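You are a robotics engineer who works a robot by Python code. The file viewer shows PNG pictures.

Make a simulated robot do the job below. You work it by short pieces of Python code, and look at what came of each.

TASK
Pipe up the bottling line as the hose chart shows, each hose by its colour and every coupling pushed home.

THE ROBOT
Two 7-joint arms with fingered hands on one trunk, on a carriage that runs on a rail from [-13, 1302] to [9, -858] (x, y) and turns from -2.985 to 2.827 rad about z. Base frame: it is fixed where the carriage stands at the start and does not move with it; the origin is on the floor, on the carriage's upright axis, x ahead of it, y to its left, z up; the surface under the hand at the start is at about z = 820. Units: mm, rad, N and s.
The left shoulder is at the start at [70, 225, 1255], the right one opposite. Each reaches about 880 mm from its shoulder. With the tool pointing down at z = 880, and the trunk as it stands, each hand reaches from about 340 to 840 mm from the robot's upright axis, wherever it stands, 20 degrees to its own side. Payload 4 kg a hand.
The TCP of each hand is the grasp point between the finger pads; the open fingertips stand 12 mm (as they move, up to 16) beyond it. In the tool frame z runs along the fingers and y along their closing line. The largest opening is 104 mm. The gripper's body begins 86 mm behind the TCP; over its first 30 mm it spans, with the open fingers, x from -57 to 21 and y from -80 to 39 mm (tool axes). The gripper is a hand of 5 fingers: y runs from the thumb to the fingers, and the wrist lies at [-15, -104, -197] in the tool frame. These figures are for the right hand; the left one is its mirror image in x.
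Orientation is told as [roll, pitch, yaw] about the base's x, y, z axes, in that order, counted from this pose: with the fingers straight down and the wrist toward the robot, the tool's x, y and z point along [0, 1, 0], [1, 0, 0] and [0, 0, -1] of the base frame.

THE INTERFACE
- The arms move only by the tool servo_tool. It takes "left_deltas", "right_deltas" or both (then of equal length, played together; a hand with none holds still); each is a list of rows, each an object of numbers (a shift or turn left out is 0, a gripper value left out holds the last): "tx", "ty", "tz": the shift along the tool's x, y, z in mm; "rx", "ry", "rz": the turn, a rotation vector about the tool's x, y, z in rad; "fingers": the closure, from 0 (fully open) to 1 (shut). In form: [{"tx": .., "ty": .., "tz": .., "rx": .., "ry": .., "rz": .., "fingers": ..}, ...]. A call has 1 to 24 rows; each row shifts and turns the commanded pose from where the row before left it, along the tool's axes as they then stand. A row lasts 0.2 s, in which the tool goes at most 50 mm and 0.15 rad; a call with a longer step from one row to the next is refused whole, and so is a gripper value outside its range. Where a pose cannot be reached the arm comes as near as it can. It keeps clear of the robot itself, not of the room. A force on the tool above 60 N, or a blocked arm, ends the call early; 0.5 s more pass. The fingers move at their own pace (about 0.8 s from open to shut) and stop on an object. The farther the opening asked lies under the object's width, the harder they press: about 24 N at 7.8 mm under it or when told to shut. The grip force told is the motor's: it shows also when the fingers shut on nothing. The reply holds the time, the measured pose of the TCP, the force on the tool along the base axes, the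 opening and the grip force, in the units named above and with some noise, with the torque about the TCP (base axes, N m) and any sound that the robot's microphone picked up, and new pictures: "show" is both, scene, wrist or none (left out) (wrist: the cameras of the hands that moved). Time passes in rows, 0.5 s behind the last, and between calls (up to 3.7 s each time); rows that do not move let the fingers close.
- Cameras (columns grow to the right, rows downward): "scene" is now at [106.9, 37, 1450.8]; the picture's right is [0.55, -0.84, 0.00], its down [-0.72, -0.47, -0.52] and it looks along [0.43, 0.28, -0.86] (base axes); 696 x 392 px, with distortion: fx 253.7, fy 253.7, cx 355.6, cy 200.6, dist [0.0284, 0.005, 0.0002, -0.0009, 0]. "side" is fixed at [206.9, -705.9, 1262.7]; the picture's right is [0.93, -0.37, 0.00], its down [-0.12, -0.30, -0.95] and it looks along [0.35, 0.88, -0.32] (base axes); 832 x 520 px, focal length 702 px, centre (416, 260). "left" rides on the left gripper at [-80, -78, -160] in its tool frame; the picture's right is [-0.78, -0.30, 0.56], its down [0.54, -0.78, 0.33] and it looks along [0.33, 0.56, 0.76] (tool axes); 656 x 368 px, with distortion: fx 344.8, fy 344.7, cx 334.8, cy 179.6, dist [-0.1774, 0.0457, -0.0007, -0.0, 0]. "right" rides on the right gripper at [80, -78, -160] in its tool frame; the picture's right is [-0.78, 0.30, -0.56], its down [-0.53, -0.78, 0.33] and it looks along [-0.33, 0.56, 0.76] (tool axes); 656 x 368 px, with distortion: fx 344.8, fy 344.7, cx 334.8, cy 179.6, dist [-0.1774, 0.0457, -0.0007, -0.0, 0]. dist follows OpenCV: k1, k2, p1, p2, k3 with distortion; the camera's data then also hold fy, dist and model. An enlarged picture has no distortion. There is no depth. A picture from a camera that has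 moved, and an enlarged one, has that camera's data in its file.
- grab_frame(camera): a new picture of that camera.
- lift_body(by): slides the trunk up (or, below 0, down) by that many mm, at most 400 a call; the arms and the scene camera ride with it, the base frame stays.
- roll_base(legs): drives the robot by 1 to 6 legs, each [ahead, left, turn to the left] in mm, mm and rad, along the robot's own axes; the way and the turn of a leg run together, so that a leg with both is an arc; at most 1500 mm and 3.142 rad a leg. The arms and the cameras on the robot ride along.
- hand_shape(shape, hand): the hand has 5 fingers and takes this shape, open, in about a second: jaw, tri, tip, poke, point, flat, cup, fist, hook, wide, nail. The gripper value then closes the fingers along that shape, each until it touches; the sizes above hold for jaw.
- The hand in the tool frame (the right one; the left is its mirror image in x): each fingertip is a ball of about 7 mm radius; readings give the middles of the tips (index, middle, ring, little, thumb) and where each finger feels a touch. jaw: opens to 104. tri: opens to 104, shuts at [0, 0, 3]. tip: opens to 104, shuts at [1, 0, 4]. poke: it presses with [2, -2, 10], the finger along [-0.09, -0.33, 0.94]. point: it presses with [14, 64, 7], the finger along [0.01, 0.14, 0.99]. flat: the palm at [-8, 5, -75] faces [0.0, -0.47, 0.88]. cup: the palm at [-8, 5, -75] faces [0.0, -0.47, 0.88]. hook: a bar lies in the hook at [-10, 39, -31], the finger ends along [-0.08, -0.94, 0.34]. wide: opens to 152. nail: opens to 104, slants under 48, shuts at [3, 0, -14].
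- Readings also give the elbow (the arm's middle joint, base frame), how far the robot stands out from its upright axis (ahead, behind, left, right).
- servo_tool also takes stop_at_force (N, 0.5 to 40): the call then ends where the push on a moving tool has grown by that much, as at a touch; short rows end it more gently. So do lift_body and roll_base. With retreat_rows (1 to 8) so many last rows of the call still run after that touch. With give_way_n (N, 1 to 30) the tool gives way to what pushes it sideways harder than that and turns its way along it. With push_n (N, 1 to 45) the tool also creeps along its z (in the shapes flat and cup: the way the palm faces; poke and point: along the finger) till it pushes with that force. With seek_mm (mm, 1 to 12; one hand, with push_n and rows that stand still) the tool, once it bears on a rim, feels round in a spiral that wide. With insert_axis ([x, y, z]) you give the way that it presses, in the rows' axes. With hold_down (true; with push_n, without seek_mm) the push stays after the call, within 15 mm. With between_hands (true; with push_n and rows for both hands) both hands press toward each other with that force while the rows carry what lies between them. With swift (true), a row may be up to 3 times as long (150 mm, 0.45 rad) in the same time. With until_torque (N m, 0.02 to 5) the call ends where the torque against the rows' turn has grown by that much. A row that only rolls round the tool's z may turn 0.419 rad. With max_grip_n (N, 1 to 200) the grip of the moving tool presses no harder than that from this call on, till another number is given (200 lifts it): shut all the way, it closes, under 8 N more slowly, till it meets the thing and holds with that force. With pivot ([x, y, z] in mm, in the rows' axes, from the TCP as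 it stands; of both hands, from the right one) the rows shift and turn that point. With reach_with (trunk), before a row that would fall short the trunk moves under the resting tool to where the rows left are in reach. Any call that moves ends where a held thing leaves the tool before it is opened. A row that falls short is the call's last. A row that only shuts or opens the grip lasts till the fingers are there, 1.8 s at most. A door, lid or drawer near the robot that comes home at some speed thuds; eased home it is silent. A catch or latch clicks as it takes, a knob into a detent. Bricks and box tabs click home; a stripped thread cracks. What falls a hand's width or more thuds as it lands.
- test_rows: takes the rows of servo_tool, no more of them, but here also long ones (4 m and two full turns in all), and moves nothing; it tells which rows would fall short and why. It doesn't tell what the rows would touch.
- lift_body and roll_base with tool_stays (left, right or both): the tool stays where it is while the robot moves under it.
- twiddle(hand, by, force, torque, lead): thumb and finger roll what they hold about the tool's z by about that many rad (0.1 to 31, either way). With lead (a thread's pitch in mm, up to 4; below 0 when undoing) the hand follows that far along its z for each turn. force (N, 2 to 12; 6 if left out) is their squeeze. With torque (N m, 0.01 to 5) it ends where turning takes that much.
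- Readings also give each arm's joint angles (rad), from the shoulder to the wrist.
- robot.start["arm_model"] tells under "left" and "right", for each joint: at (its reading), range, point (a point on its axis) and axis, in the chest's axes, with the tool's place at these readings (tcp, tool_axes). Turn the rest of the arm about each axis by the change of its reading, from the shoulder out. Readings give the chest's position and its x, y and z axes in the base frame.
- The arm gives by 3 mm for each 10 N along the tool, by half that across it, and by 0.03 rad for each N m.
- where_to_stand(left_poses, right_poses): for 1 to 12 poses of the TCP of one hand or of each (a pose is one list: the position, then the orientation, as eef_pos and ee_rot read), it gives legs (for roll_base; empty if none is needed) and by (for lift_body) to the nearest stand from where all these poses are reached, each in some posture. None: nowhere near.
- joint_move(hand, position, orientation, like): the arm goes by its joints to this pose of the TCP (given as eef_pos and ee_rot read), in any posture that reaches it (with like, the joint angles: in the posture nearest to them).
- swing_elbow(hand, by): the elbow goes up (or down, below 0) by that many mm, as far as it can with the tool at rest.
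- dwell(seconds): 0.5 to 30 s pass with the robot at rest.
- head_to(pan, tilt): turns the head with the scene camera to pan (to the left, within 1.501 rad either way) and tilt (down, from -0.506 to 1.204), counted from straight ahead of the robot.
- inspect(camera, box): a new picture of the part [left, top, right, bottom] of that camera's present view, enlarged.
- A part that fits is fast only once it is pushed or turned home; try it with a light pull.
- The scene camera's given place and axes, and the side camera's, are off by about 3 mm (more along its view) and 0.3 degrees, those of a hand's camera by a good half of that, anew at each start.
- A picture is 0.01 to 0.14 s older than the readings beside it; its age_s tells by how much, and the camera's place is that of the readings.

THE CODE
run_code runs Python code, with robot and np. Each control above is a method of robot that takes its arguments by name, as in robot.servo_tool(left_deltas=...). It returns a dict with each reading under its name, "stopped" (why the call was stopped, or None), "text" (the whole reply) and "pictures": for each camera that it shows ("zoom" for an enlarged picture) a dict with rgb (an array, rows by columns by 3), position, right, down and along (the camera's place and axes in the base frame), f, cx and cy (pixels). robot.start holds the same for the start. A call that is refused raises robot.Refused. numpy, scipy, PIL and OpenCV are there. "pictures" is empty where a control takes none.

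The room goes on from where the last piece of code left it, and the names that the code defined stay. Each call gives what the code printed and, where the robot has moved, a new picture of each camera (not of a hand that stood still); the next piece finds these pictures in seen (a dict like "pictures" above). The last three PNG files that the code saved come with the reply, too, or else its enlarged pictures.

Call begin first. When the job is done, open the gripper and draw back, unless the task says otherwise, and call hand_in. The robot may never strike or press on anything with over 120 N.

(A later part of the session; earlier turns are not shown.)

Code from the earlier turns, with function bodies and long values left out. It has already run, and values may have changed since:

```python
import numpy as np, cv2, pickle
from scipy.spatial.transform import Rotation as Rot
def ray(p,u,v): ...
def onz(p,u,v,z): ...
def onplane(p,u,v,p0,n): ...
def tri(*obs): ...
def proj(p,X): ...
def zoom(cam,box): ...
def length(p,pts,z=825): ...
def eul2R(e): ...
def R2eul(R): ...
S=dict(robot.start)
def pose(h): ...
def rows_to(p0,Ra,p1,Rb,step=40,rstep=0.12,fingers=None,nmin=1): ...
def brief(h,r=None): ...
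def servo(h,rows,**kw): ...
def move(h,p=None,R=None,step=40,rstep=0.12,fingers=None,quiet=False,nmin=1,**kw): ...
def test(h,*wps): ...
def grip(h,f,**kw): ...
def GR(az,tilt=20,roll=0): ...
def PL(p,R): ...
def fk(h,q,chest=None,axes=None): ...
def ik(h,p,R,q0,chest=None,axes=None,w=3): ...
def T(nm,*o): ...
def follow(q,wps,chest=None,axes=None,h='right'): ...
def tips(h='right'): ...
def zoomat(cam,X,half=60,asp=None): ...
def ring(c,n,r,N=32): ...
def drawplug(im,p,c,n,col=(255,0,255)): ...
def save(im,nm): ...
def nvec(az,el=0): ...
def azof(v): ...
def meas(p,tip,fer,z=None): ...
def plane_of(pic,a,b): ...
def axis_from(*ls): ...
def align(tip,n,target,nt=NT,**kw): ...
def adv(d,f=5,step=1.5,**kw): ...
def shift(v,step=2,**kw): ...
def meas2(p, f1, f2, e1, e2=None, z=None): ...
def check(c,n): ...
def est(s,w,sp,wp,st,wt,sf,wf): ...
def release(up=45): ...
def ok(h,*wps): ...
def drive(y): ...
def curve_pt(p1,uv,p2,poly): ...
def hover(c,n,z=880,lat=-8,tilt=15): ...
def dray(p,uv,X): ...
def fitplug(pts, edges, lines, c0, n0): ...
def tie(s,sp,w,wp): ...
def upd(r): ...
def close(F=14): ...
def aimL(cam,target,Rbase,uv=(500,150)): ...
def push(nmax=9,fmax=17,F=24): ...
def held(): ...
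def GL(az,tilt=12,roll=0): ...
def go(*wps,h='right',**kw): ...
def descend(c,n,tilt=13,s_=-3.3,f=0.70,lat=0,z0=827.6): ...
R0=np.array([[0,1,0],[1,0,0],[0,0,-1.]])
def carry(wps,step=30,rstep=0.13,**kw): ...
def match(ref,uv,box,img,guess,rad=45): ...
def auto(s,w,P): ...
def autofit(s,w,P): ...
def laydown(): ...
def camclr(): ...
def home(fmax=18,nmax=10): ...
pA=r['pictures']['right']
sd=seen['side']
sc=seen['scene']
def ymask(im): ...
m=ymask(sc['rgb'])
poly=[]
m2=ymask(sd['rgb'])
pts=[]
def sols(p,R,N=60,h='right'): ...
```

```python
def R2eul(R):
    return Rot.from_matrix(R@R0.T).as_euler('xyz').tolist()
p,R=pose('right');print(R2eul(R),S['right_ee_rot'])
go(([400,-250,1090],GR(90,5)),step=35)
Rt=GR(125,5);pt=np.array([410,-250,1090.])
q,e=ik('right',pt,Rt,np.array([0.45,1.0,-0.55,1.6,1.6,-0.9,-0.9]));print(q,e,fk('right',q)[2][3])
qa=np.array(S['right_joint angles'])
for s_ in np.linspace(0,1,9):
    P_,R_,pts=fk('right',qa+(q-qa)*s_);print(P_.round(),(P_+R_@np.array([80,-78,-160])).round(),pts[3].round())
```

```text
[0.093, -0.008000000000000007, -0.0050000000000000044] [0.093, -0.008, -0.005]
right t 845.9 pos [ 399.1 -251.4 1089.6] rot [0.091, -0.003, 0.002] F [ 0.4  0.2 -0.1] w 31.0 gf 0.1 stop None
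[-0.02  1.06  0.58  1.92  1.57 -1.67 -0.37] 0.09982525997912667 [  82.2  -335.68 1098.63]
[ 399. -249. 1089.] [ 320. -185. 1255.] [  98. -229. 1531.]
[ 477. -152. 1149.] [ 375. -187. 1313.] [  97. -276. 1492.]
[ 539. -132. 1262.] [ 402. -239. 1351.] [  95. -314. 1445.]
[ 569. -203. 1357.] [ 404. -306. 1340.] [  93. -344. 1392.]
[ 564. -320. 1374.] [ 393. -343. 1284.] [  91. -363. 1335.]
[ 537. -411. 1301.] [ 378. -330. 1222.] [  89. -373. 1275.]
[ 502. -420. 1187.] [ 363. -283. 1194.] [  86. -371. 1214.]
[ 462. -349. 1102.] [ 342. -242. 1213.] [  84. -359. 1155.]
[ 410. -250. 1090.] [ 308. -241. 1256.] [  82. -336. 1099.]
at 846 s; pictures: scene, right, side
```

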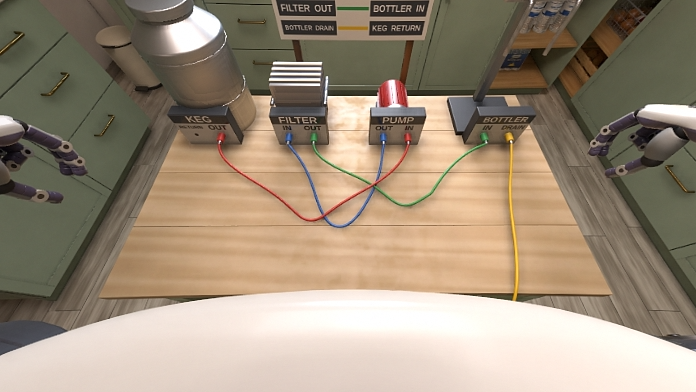

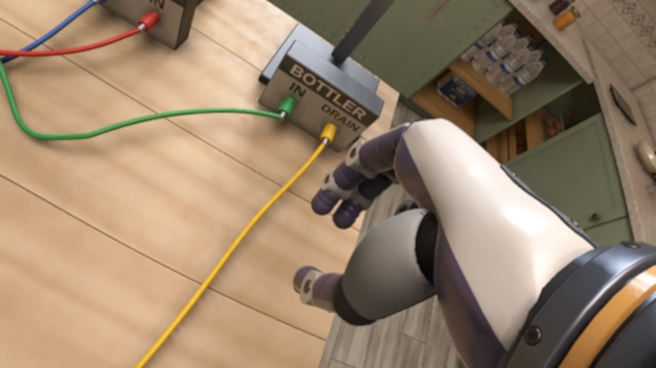

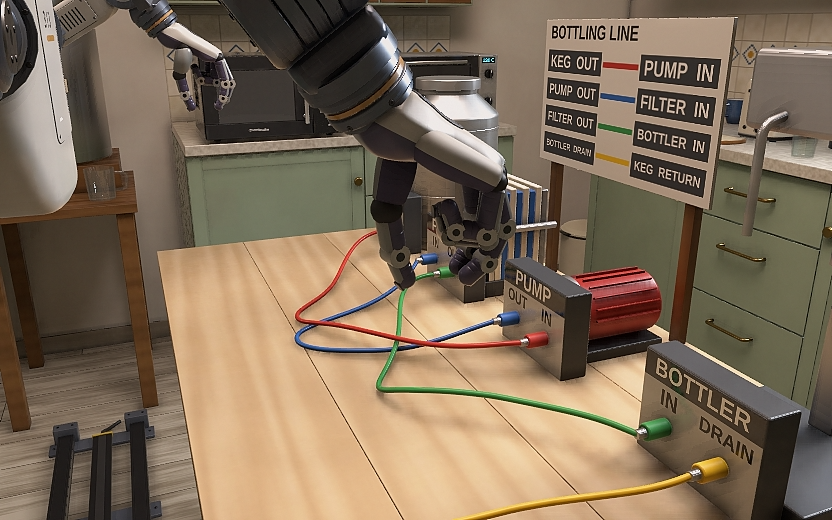

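```python
S_=sols(pt,Rt,40)
for mg,q,el in S_[:12]: print(round(mg,2),q.round(2),el.round())
cand=[a for a in S_ if a[1][4]>0.8 and a[1][5]<0 and a[1][2]<0]
q=cand[0][1];print('use',q)
try:
    r=upd(robot.joint_move(hand='right',position=pt.tolist(),orientation=R2eul(Rt),like=q.tolist()));brief('right');print(S['right_joint angles'],S['right_elbow'])
except robot.Refused as ex: print('refused',ex)
```

```text
0.59 [ 0.71  1.85 -0.8   1.92  2.18 -0.91 -0.61] [  26. -364. 1325.]
0.59 [-0.38  1.26  0.73  1.92  1.73 -1.42 -0.39] [  47. -361. 1163.]
0.59 [-0.46  1.28  0.78  1.92  1.76 -1.38 -0.39] [  44. -363. 1173.]
0.59 [ 1.11  1.78 -1.09  1.92  2.05 -1.02 -0.53] [  24. -370. 1287.]
0.59 [ 1.2   1.77 -1.17  1.92  2.03 -1.04 -0.51] [  24. -370. 1280.]
0.55 [ 0.47  1.94 -0.66  1.92  2.32 -0.82 -0.7 ] [  32. -355. 1360.]
0.51 [ 0.27  2.05 -0.58  1.92 -0.61  0.72  2.27] [  44. -340. 1402.]
0.4 [2.4  0.14 2.16 1.92 1.31 1.27 0.82] [ 301.  -96. 1494.]
0.37 [-0.05  1.09  0.58  1.92  1.59 -1.64 -0.37] [  78. -339. 1105.]
0.35 [ 1.46  1.76 -1.38  1.92 -1.16  1.09  2.65] [  25. -371. 1263.]
0.3 [ 0.02  2.27 -0.57  1.92 -0.12  0.62  1.87] [  80. -301. 1465.]
0.25 [-0.9   1.36  1.1   1.92  1.86 -1.24 -0.43] [  32. -370. 1214.]
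use [ 0.71  1.85 -0.8   1.92  2.18 -0.91 -0.61]
right t 852.2 pos [ 410.1 -250.4 1088.7] rot [0.087, 0.004, 0.609] F [0.3 0.  0.8] w 31.0 gf 0.1 stop None
[0.71, 1.857, -0.798, 1.927, 2.178, -0.915, -0.602] [24.6, -362.2, 1324.6]
at 852 s; pictures: scene, right, side
```

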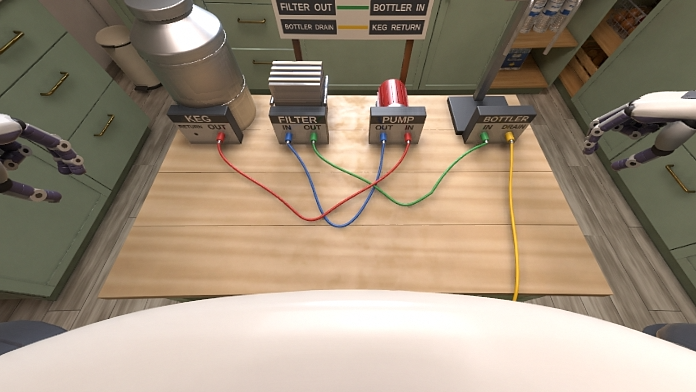

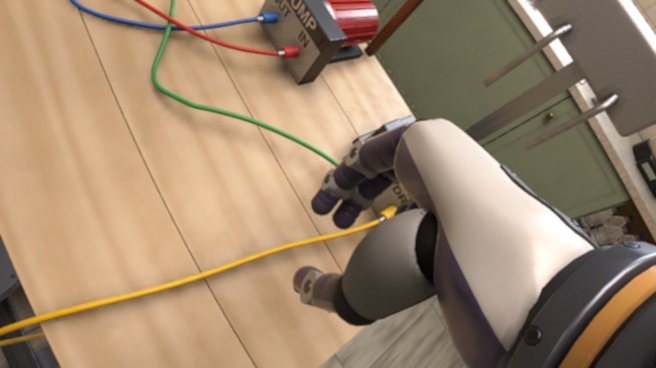

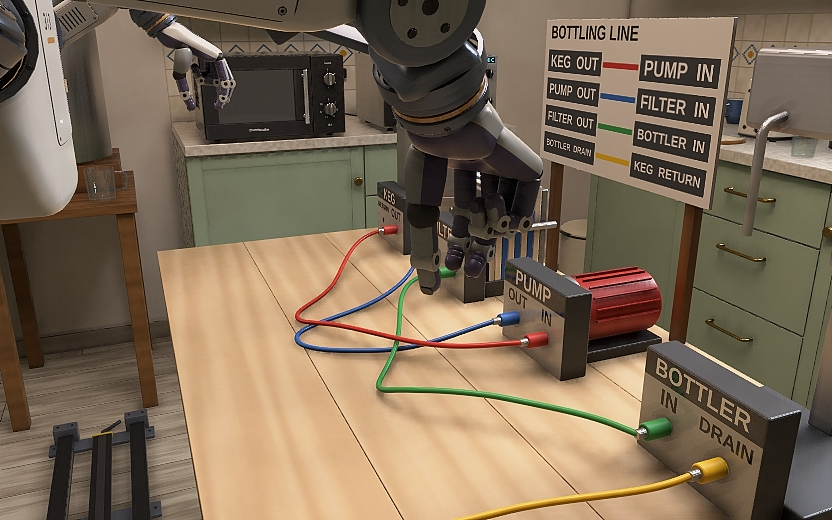

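```python
Rg=GR(150,3)
test('right',([520,-250,960],Rg),([550,-254,900],Rg),([550,-254,834],Rg),([520,-235,920],Rg),([440,-160,1050],GR(135,0)),([380,-150,1150],GR(125,0)))
go(([520,-250,960],Rg),([550,-254,900],Rg),step=30,fingers=0.55)
print(S['right_joint angles'])
w=zoom('right',[200,130,440,330]);s=zoom('side',[480,400,680,520])
save(w['rgb'],'a.png');save(s['rgb'],'b.png')
```

```text
8 every row is in reach
right fingertips at the last pose, as now bent (base frame): [[393.0, -131.0, 1148.0], [404.0, -144.0, 1147.0], [388.0, -175.0, 1207.0], [394.0, -184.0, 1213.0], [360.0, -164.0, 1148.0]]
right t 854.0 pos [ 520.7 -249.5  962.3] rot [0.054, -0.007, 1.047] F [-0.6  0.6 -0.3] w 46.3 gf 0.0 stop None
right t 855.2 pos [ 549.5 -253.8  899.7] rot [0.051, 0.003, 1.047] F [ 0.4 -0.7  0.5] w 46.3 gf 0.0 stop None
[0.777, 1.068, -0.81, 1.143, 1.861, -1.234, -1.218]
at 855 s; pictures: scene, right, side, a.png, b.png
```

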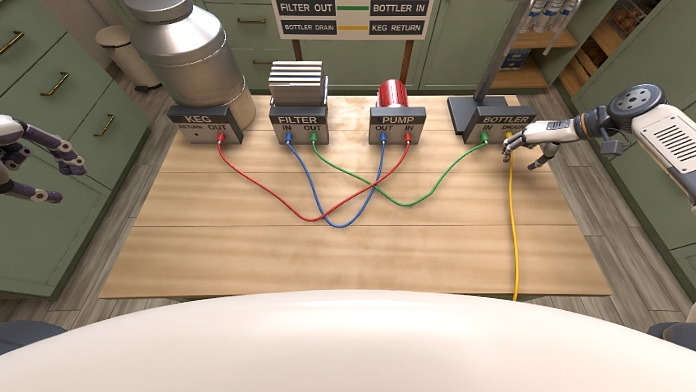

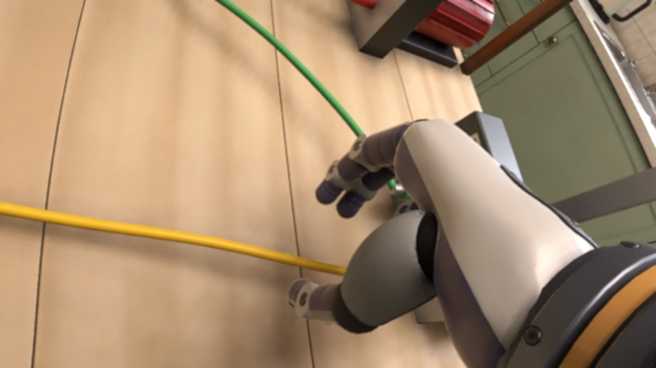

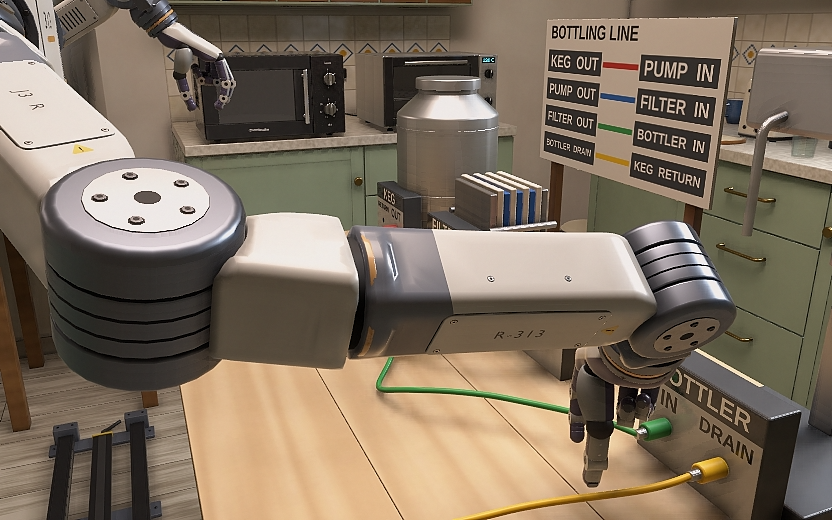

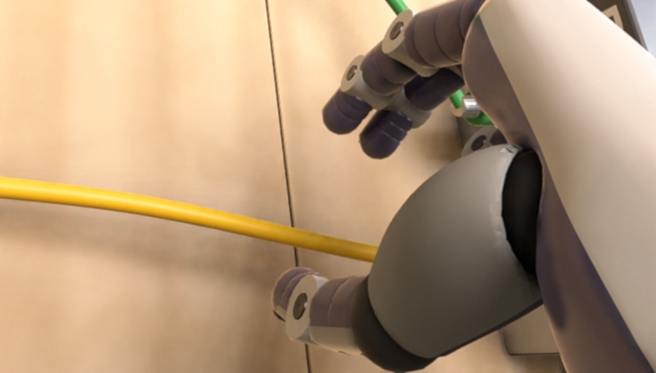

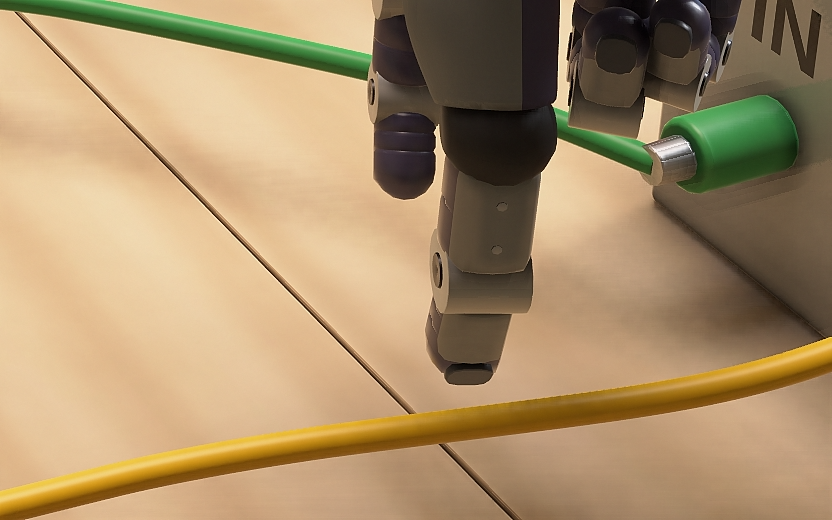

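```python
polyW=np.array([(0,187),(100,200),(200,217),(300,239),(375,254)])
H=[curve_pt(s,uv,w,polyW) for uv in ((200,460),(300,442),(400,427),(450,421),(500,417))]
for a in H: print(a)
H=np.array([a[0] for a in H]);hp=np.array([548,np.interp(548,H[:,0],H[:,1]),np.interp(548,H[:,0],H[:,2])]);print(hp)
assert abs(hp[1]+254)<15 and 840<hp[2]<860
move('right',[hp[0],hp[1],865],Rg,step=15,stop_at_force=4)
move('right',[hp[0],hp[1],835.5],Rg,step=6,stop_at_force=4)
w=zoom('right',[200,130,440,330]);save(w['rgb'],'a.png');print(S.get('right_touch'))
```

```text
(array([ 500.41, -242.16,  844.34]), np.float64(0.2815461800307604))
(array([ 522.24, -247.8 ,  846.97]), np.float64(0.21009475963939972))
(array([ 543.65, -254.31,  849.56]), np.float64(0.17038313013170228))
(array([ 554.56, -257.49,  850.39]), np.float64(0.294050877062377))
(array([ 565.69, -260.33,  850.34]), np.float64(0.18694088141304716))
[ 548.   -255.57  849.89]
right t 857.2 pos [ 549.3 -255.   863.3] rot [0.051, 0.003, 1.047] F [-0.2 -0.8  0. ] w 46.3 gf 0.1 stop None
right t 858.8 pos [ 547.7 -254.9  837.7] rot [0.051, 0.001, 1.047] F [ 0.6 -0.2 -0.5] w 46.3 gf 0.0 stop None
None
at 859 s; pictures: scene, right, side, a.png
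```

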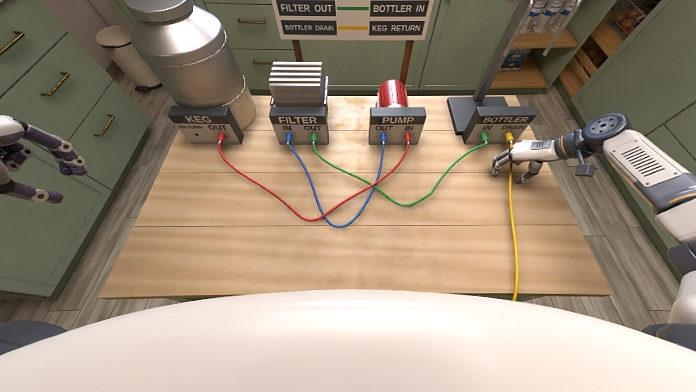

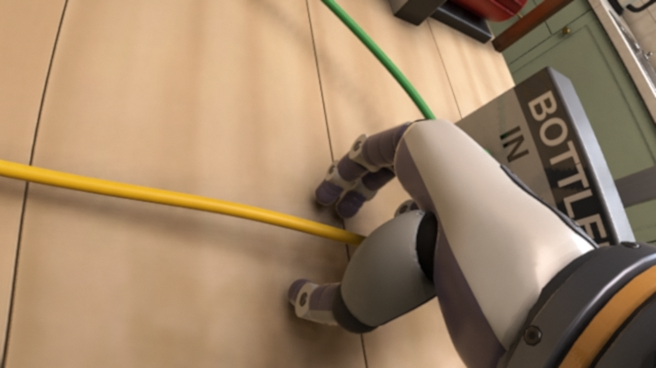

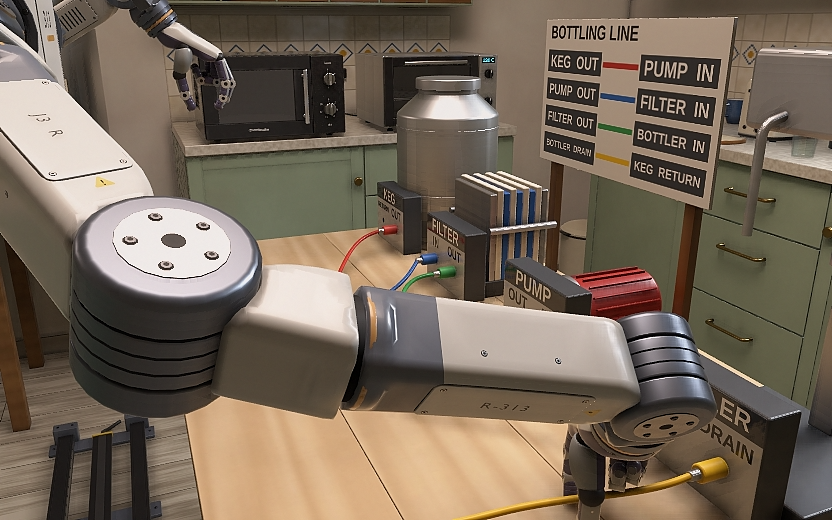

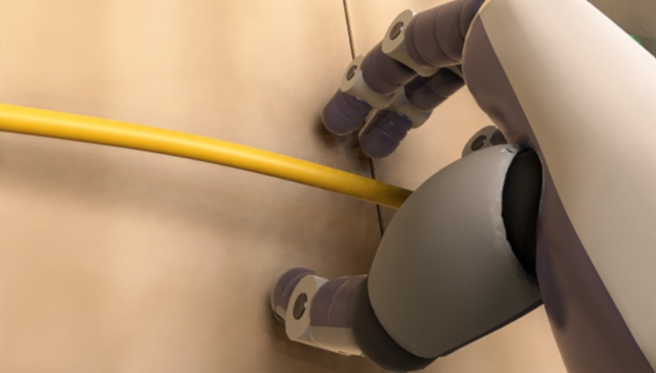

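```python
shift([0,0,-2.5],stop_at_force=3)
grip('right',1.0,max_grip_n=6);grip('right',1.0,max_grip_n=12);brief('right');print(S.get('right_touch'),S['right_fingertips'])
r=move('right',[535,-245,900],GR(148,0),step=10,stop_at_force=5)
print(S.get('right_touch'))
w=zoom('right',[200,130,440,330]);save(w['rgb'],'a.png')
```

```text
right t 859.5 pos [ 546.3 -256.6  834.5] rot [0.051, 0.003, 1.047] F [0.6 0.7 1.1] w 46.3 gf 0.1 stop None
right t 862.6 pos [ 546.3 -256.5  834.5] rot [0.051, 0.003, 1.047] F [0.7 1.1 0.9] w 0.0 gf 12.0 stop None
None [[8.3, 5.3, 4.4], [-9.8, 2.2, 4.1], [-24.8, -5.8, -63.4], [-35.3, -6.5, -68.4], [-0.2, -2.1, 2.8]]
right t 865.9 pos [ 537.5 -245.7  898.2] rot [0.008, -0.008, 1.019] F [ 4.1 -0.9 -1.9] w 0.0 gf 12.1 stop None
None
at 866 s; pictures: scene, right, side, a.png
```

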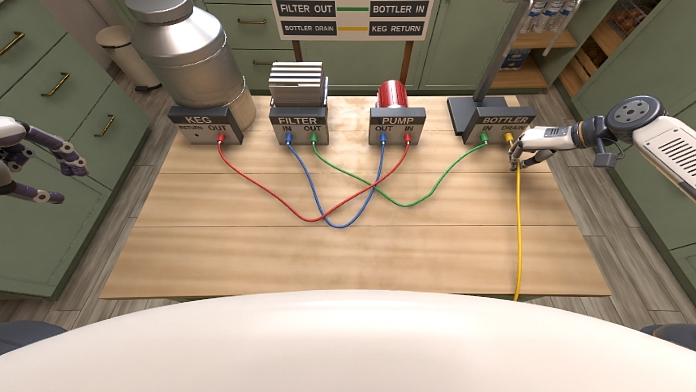

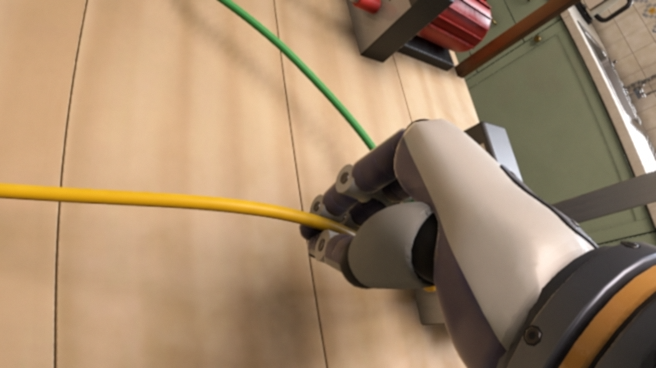

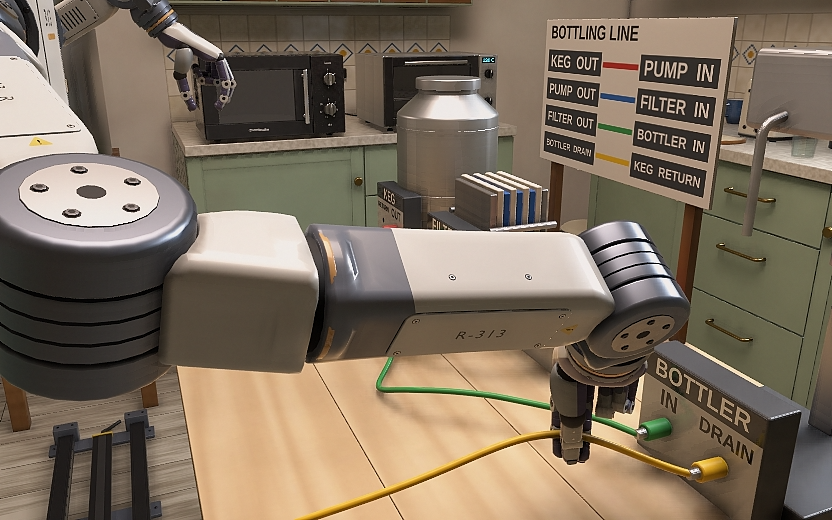

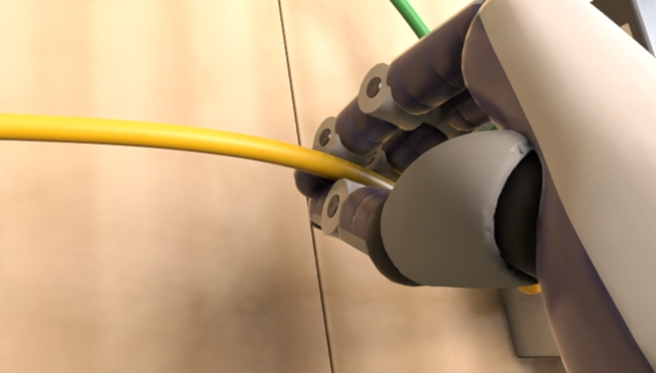

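```python
grip('right',0.965);r=upd(robot.dwell(seconds=1));brief('right');print(S['right_fingertips'])
for q in ([510,-238,900],[480,-228,900],[450,-218,900]):
    r=move('right',q,GR(150,0),step=6,stop_at_force=4)
    if r['stopped']: break
r=upd(robot.dwell(seconds=1));brief('right')
w=zoom('right',[200,130,440,330]);save(w['rgb'],'a.png')
print(robot.start['arm_model']['right']['slides'],[k for k in robot.start.keys()])
```

```text
right t 869.4 pos [ 535.8 -244.   898.5] rot [0.002, -0.007, 1.019] F [ 0.1 -0.5 -0.6] w 5.5 gf 0.1 stop None
[[9.4, 9.9, 3.6], [-8.9, 8.6, 3.1], [-25.8, -7.3, -55.7], [-35.9, -7.7, -62.6], [-0.4, -10.4, 2.6]]
right t 871.0 pos [ 509.6 -237.7  901. ] rot [-0.003, -0.002, 1.045] F [ 1.3 -0.7 -1.7] w 4.6 gf 0.1 stop None
right t 872.7 pos [ 480.6 -229.2  899.8] rot [0.005, 0.002, 1.044] F [ 2.4 -0.9 -1.2] w 3.0 gf 0.1 stop None
STOPPED stopped in row 6 (right hand): the force on the tool changed by as much as was asked; the commanded pose now lies on the row's line, as far along as the tool got
right t 875.0 pos [ 452.5 -220.4  899.4] rot [-0.004, -0.001, 1.046] F [ 3.4 -1.   0.1] w 3.5 gf 3.8 stop stopped in row 6 (right hand): the force on the tool changed by as much as was asked; the commanded pose now lies on the row's line, as far along as the tool got
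right t 876.1 pos [ 452.8 -219.4  898.4] rot [-0.004, -0.001, 1.046] F [ 2.4 -0.3  0.9] w 3.4 gf 0.3 stop None
[False, False, False, False, False, False, False] ['stopped', 'text', 'time_s', 'left_eef_pos', 'left_ee_rot', 'left_contact_force', 'left_moment', 'left_gripper_width', 'left_gripper_force', 'left_shape', 'left_fingertips', 'left_joint angles', 'left_elbow', 'right_eef_pos', 'right_ee_rot', 'right_contact_force', 'right_moment', 'right_gripper_width', 'right_gripper_force', 'right_shape', 'right_fingertips', 'right_joint angles', 'right_elbow', 'trunk travel left (down, up)', 'robot x, y, heading', 'stands out', 'chest position', 'chest axes', 'head pan, tilt', 'pictures', 'arm_model']
at 876 s; pictures: scene, right, side, a.png
```

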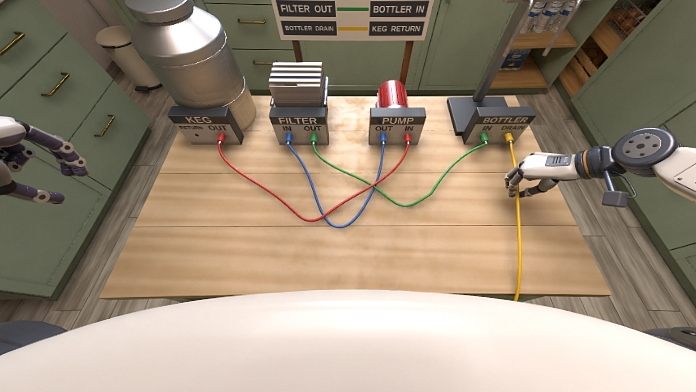

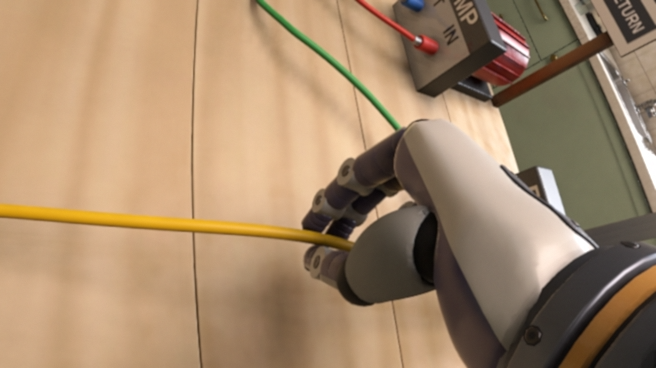

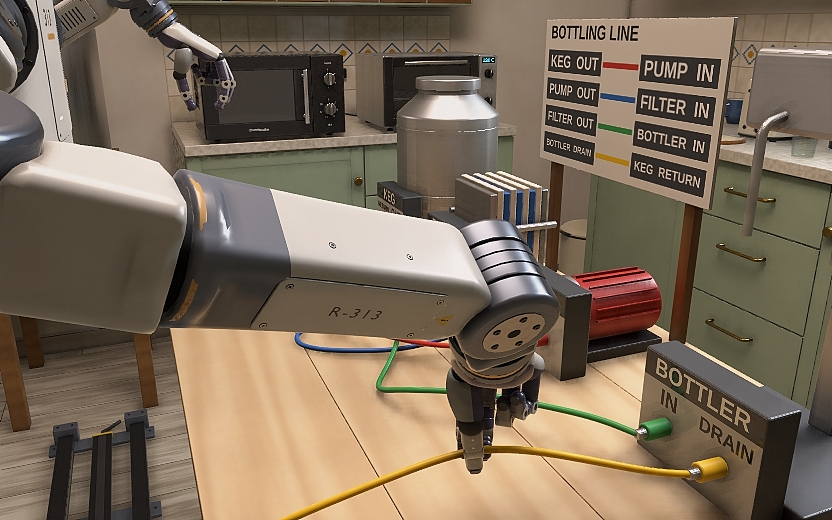

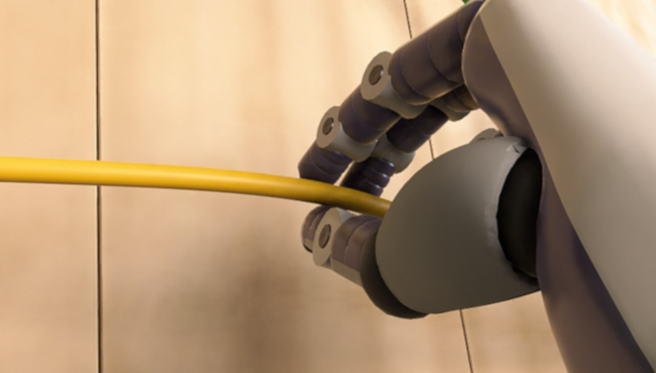

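```python
print(S['trunk travel left (down, up)'])
st1=[([455,-220,905],GR(150,0,-40)),([465,-220,940],GR(150,0,-62)),([480,-220,980],GR(148,0,-80))]
st2=[([420,-190,1080],GR(140,0,-82)),([390,-170,1200],GR(125,0,-85))]
test('right',*st1,*st2)
q=follow(np.array(S['right_joint angles']),st1+st2)
```

```text
[-752.0, 188.0]
6 every row is in reach
right fingertips at the last pose, as now bent (base frame): [[389.0, -159.0, 1209.0], [399.0, -173.0, 1211.0], [358.0, -223.0, 1200.0], [359.0, -235.0, 1200.0], [392.0, -169.0, 1192.0]]
[ 455. -220.  905.] q [-0.05  1.21 -0.34  1.32  2.81 -1.12 -1.96] err 0.0 elbow [  83. -350. 1131.] wrist [ 365. -406.  989.]
[ 465. -220.  940.] q [ 0.    0.95 -0.1   1.11  2.81 -1.44 -1.94] err 0.0 elbow [  89. -308. 1056.] wrist [ 366. -421.  940.]
[ 480. -220.  980.] q [ 0.09  0.74  0.09  1.01  2.81 -1.59 -1.86] err 0.0 elbow [ 111. -265. 1010.] wrist [ 380. -408.  911.]
[ 420. -190. 1080.] q [-0.34  0.65  0.5   1.68  2.81 -1.21 -1.71] err 0.0 elbow [  -3. -247. 1001.] wrist [ 297. -360. 1004.]
[ 390. -170. 1200.] q [-0.53  0.55  0.77  2.17  2.8  -0.75 -1.59] err 0.0 elbow [ -61. -223. 1005.] wrist [ 230. -300. 1113.]
at 876 s; pictures: scene, side
```

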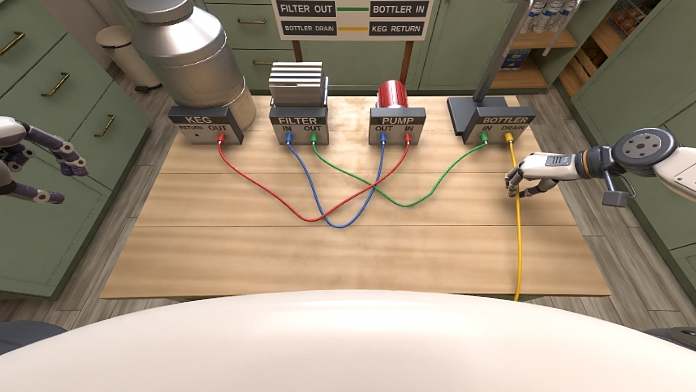

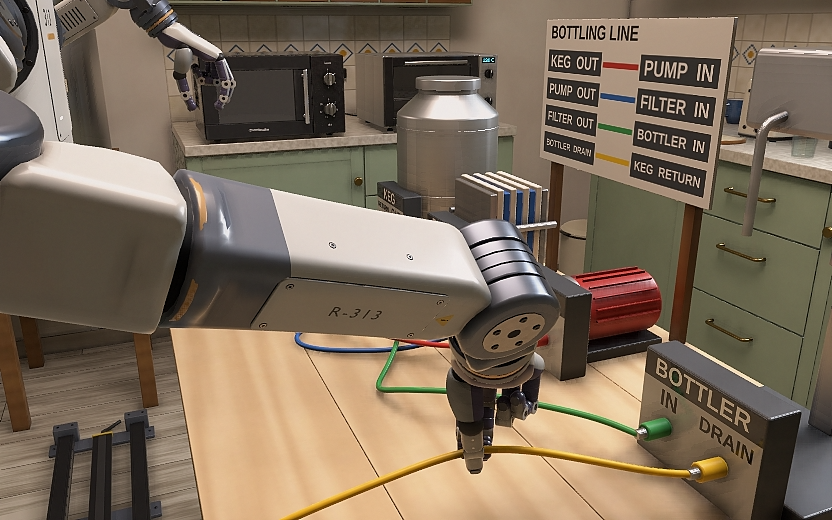

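```python
st1=[([460,-220,915],GR(150,0,-40)),([475,-221,955],GR(150,0,-62)),([497,-222,1000],GR(148,0,-82))]
ok('right',*st1)
for q,Q in st1:
    r=move('right',q,Q,step=15,rstep=0.1,stop_at_force=5)
    if r['stopped']: break
print(S['right_joint angles'],S['right_elbow'])
r=upd(robot.dwell(seconds=1));brief('right')
w=zoom('right',[200,130,440,330]);save(w['rgb'],'a.png')
```

```text
right t 878.3 pos [ 458.8 -219.6  917.1] rot [0.0, -0.7, 1.049] F [-0.4  0.  -1. ] w 3.3 gf 0.3 stop None
right t 880.6 pos [ 474.8 -219.5  954.3] rot [0.004, -1.076, 1.047] F [-0.8  0.  -0.4] w 3.3 gf 0.7 stop None
right t 883.2 pos [ 498.2 -223.   999.4] rot [0.003, -1.435, 1.008] F [ 2.8 -1.2 -2.4] w 3.1 gf 0.0 stop None
[0.176, 0.644, 0.255, 0.981, 2.644, -1.63, -1.738] [134.9, -241.4, 994.3]
right t 884.4 pos [ 498.3 -223.2  999.3] rot [0.005, -1.435, 1.008] F [ 2.4 -1.9 -3.6] w 2.5 gf 0.1 stop None
at 885 s; pictures: scene, right, side, a.png
```

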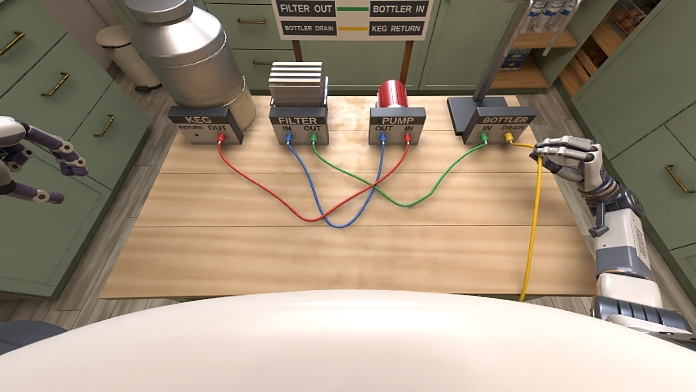

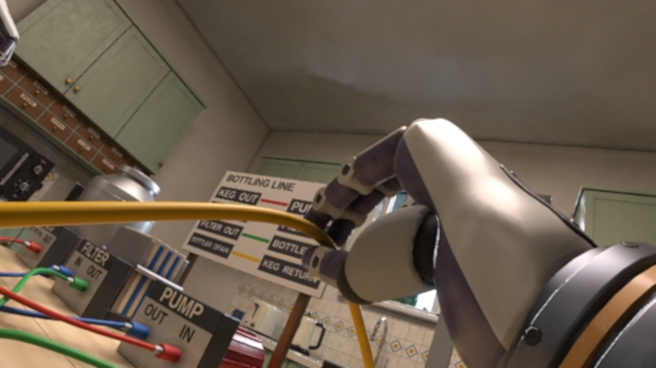

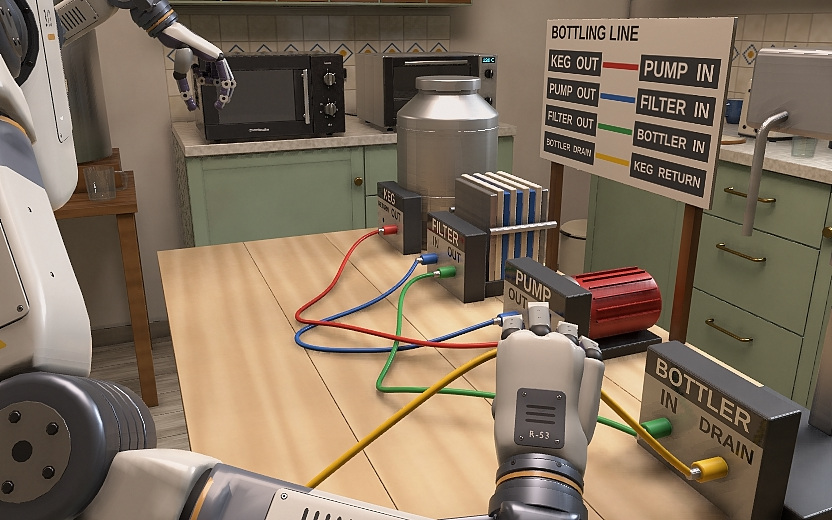

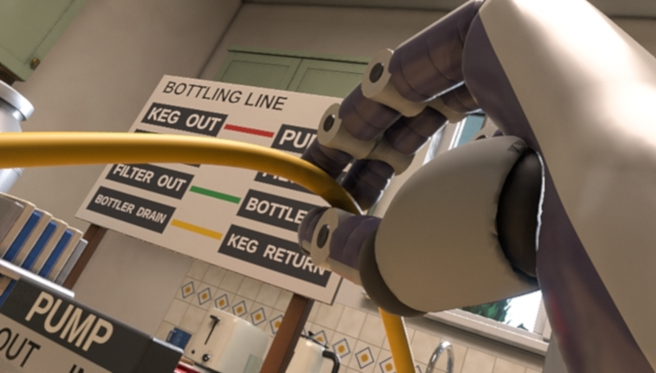

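```python
p,R=pose('right')
Rn=GR(148,0,-92)
r=move('right',p+np.array([12,8,-4]),Rn,step=6,fingers=0.88,stop_at_force=5)
r=move('right',p+np.array([12,45,-2]),Rn,step=6,stop_at_force=5)
grip('right',0.96)
r=upd(robot.dwell(seconds=1));brief('right')
w=zoom('right',[200,130,440,330]);save(w['rgb'],'a.png')
```

```text
right t 889.5 pos [ 510.4 -216.6  996.2] rot [3.068, -1.534, -2.057] F [-0.8 -0.3 -1.1] w 12.7 gf 0.1 stop None
right t 891.6 pos [ 510.5 -177.1  997.3] rot [3.036, -1.537, -2.022] F [ 0.2 -0.7 -2. ] w 12.6 gf 0.0 stop None
right t 893.8 pos [ 510.5 -177.2  997.1] rot [3.056, -1.535, -2.042] F [ 0.2  0.2 -1.3] w 3.8 gf 0.0 stop None
at 894 s; pictures: scene, right, side, a.png
```

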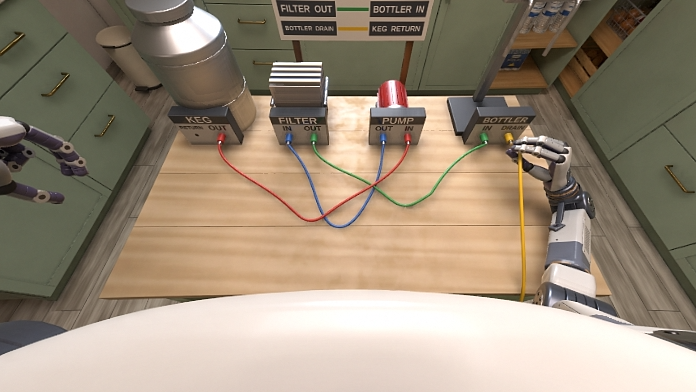

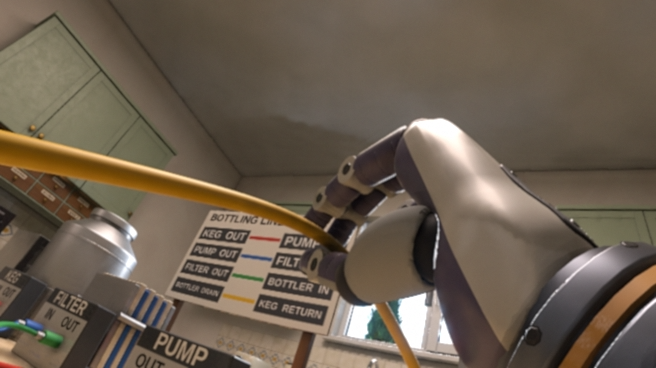

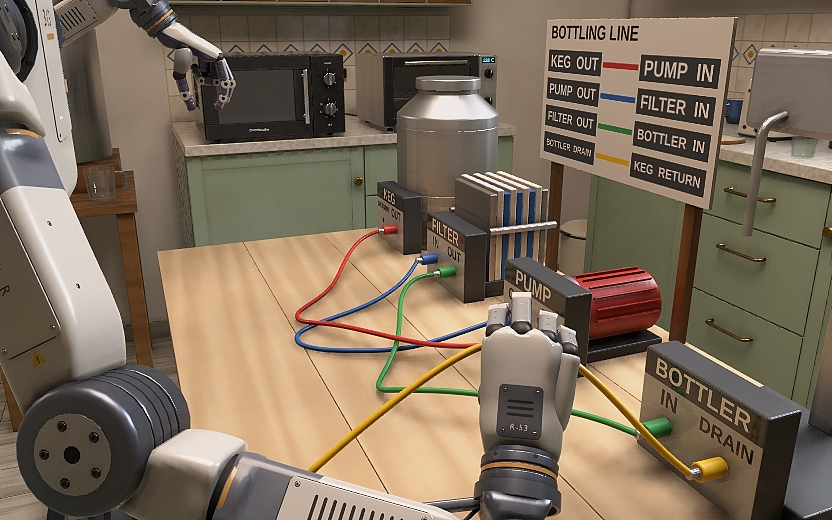

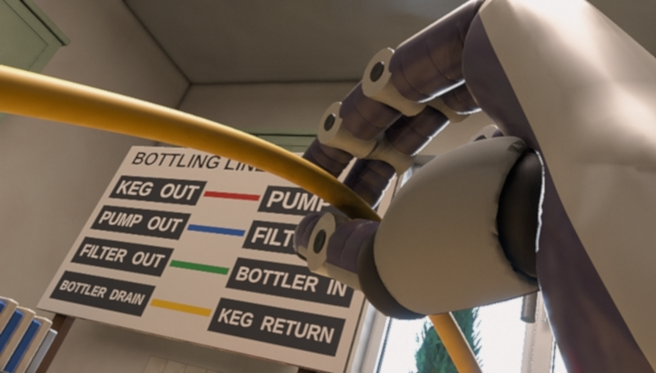

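```python
st2=[([475,-130,1060],GR(148,0,-90)),([420,-110,1150],GR(146,0,-90))]
ok('right',*st2)
for q,Q in st2:
    r=move('right',q,Q,step=10,rstep=0.1,stop_at_force=5)
    if r['stopped']: break
print(S['right_joint angles'],S['right_elbow'])
r=upd(robot.dwell(seconds=1));brief('right')
w=zoom('right',[200,130,440,330]);save(w['rgb'],'a.png')
```

```text
STOPPED stopped in row 8 (right hand): the force on the tool changed by as much as was asked; the commanded pose now lies on the row's line, as far along as the tool got
right t 897.5 pos [ 484.1 -141.5 1043.6] rot [-2.671, -1.556, -2.596] F [ 1.3 -0.7 -1.5] w 4.1 gf 0.1 stop stopped in row 8 (right hand): the force on the tool changed by as much as was asked; the commanded pose now lies on the row's line, as far along as the tool got
[0.094, 0.328, 0.489, 1.377, 2.471, -1.517, -1.56] [118.4, -150.0, 941.7]
right t 898.6 pos [ 483.3 -141.1 1044.2] rot [-2.616, -1.558, -2.654] F [ 1.  -0.5 -1.2] w 6.3 gf 0.1 stop None
at 899 s; pictures: scene, right, side, a.png
```

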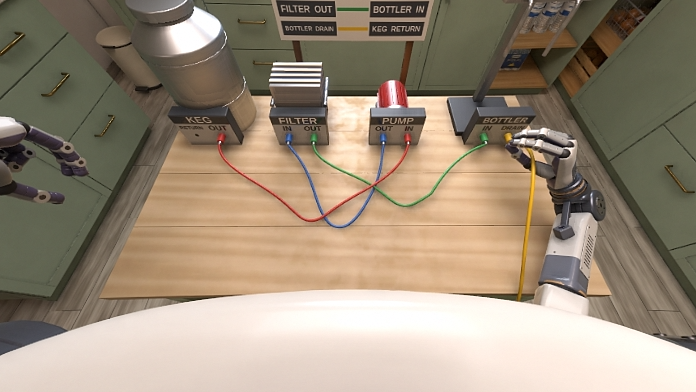

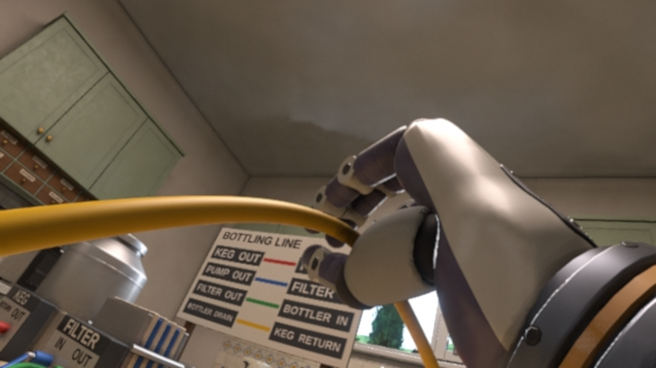

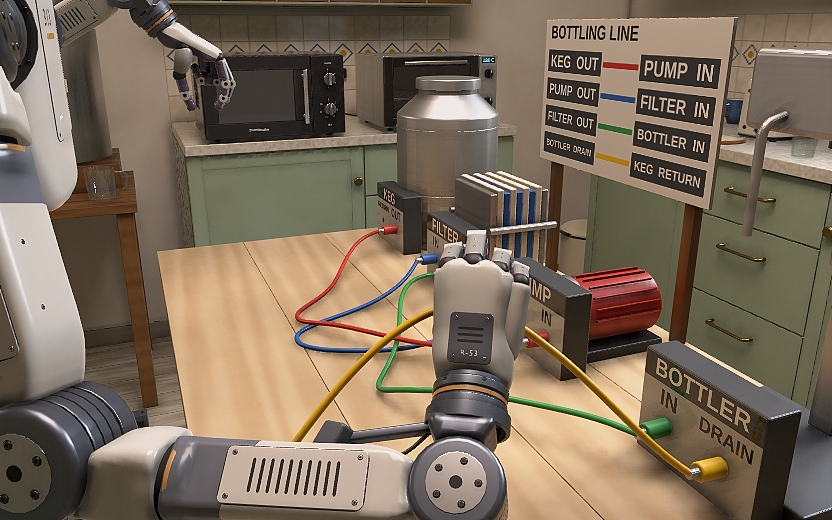

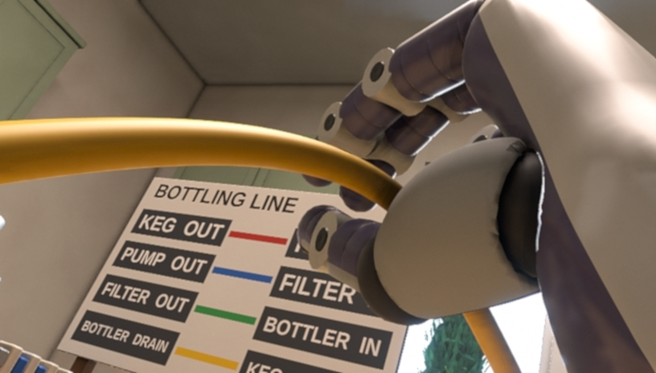

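```python
sY0=zoom('side',[680,440,760,490])
r=upd(robot.lift_body(by=90,stop_at_force=7));brief('right');print(S['chest position'])
if not r['stopped']:
    r=move('right',[430,-110,1165],GR(146,0,-90),step=10,rstep=0.1,stop_at_force=7)
print(S['right_joint angles'],S['right_elbow'])
r=upd(robot.dwell(seconds=1));brief('right')
sY=zoom('side',[680,440,760,490]);save(np.hstack([sY0['rgb'][::2,::2],sY['rgb'][::2,::2]]),'a.png')
```

```text
right t 906.8 pos [ 484.5 -141.  1094.9] rot [-3.024, -1.552, -2.24] F [ 2.5 -1.8 -3.3] w 4.3 gf 0.1 stop the force on the tool changed by as much as was asked; the commanded pose is now the measured one
[-1.9, 191.0, 1308.0]
[0.103, 0.326, 0.49, 1.365, 2.471, -1.524, -1.557] [120.1, -152.0, 990.9]
right t 907.9 pos [ 484.6 -141.4 1094.7] rot [-3.024, -1.554, -2.242] F [ 2.  -0.4 -2.6] w 5.5 gf 0.2 stop None
at 908 s; pictures: scene, right, left, side, a.png
```

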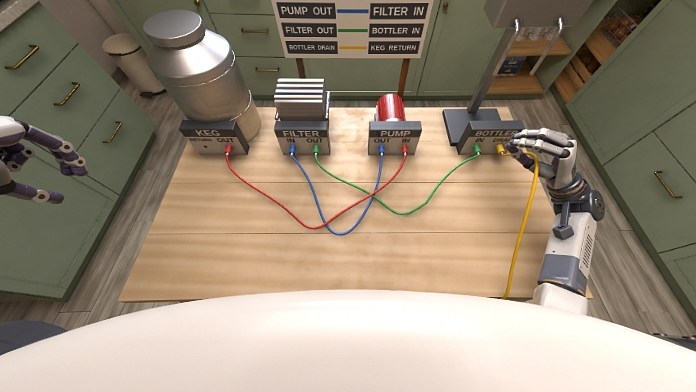

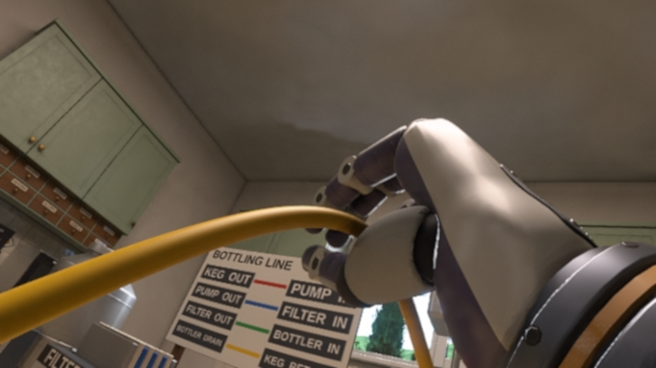

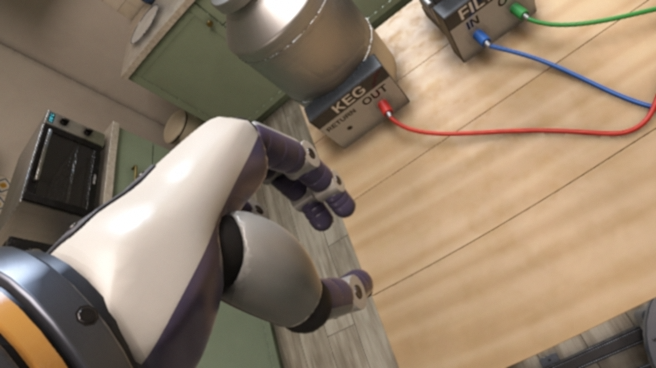

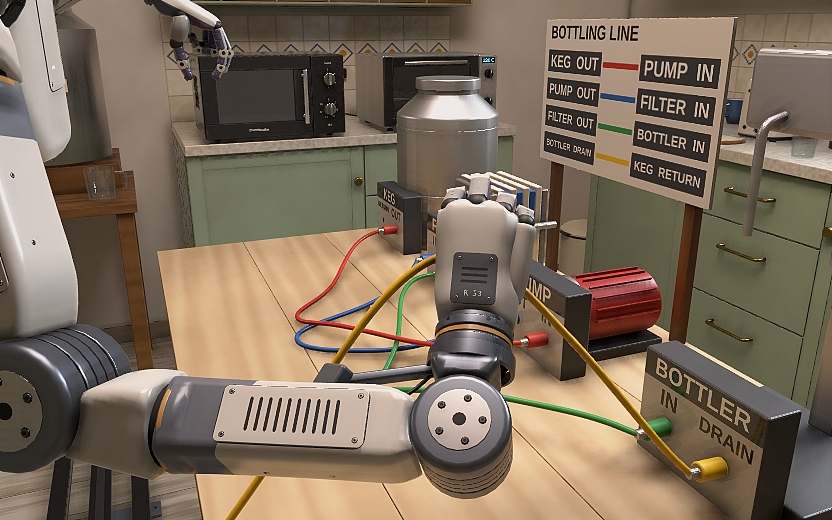

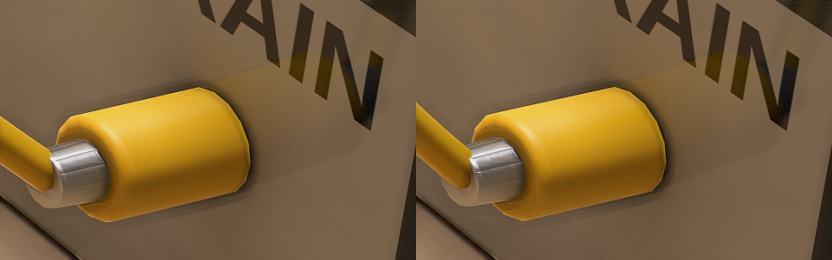

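```python
st3=[([420,-135,1070],GR(152,0,-90)),([330,-125,1045],GR(156,0,-90)),([240,-110,1020],GR(156,0,-90))]
ok('right',*st3)
q=follow(np.array(S['right_joint angles']),st3)
for q,Q in st3:
    r=move('right',q,Q,step=10,rstep=0.1,stop_at_force=6)
    if r['stopped']: break
print(S['right_joint angles'],S['right_elbow'])
r=upd(robot.dwell(seconds=1));brief('right')
```

```text
[ 420. -135. 1070.] q [-0.05  0.31  0.53  1.45  2.51 -1.61 -1.55] err 0.0 elbow [  69. -147.  987.] wrist [ 341. -316.  966.]
[ 330. -125. 1045.] q [-0.26  0.26  0.59  1.55  2.57 -1.75 -1.55] err 0.0 elbow [   1. -133.  989.] wrist [ 263. -311.  941.]
[ 240. -110. 1020.] q [-0.47  0.17  0.66  1.62  2.6  -1.89 -1.62] err 0.0 elbow [ -67. -104. 1004.] wrist [ 173. -296.  916.]
right t 916.0 pos [ 420.2 -134.9 1069.7] rot [-1.56, -1.569, 2.636] F [ 3.4 -1.7 -3.2] w 4.3 gf 0.1 stop None
right t 920.3 pos [ 330.7 -126.  1045.4] rot [-1.014, -1.57, 2.177] F [ 4.9 -1.6 -2.3] w 3.8 gf 0.1 stop None
right t 924.8 pos [ 240.2 -109.7 1022. ] rot [-1.573, -1.566, 2.723] F [ 3.9 -1.4 -2.9] w 6.1 gf 0.0 stop None
[-0.503, 0.209, 0.611, 1.63, 2.635, -1.857, -1.667] [-76.4, -117.5, 1011.1]
right t 926.0 pos [ 240.2 -109.8 1021.8] rot [-1.494, -1.568, 2.644] F [ 4.  -0.6 -1.4] w 4.8 gf 0.1 stop None
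at 926 s; pictures: scene, right, side
```

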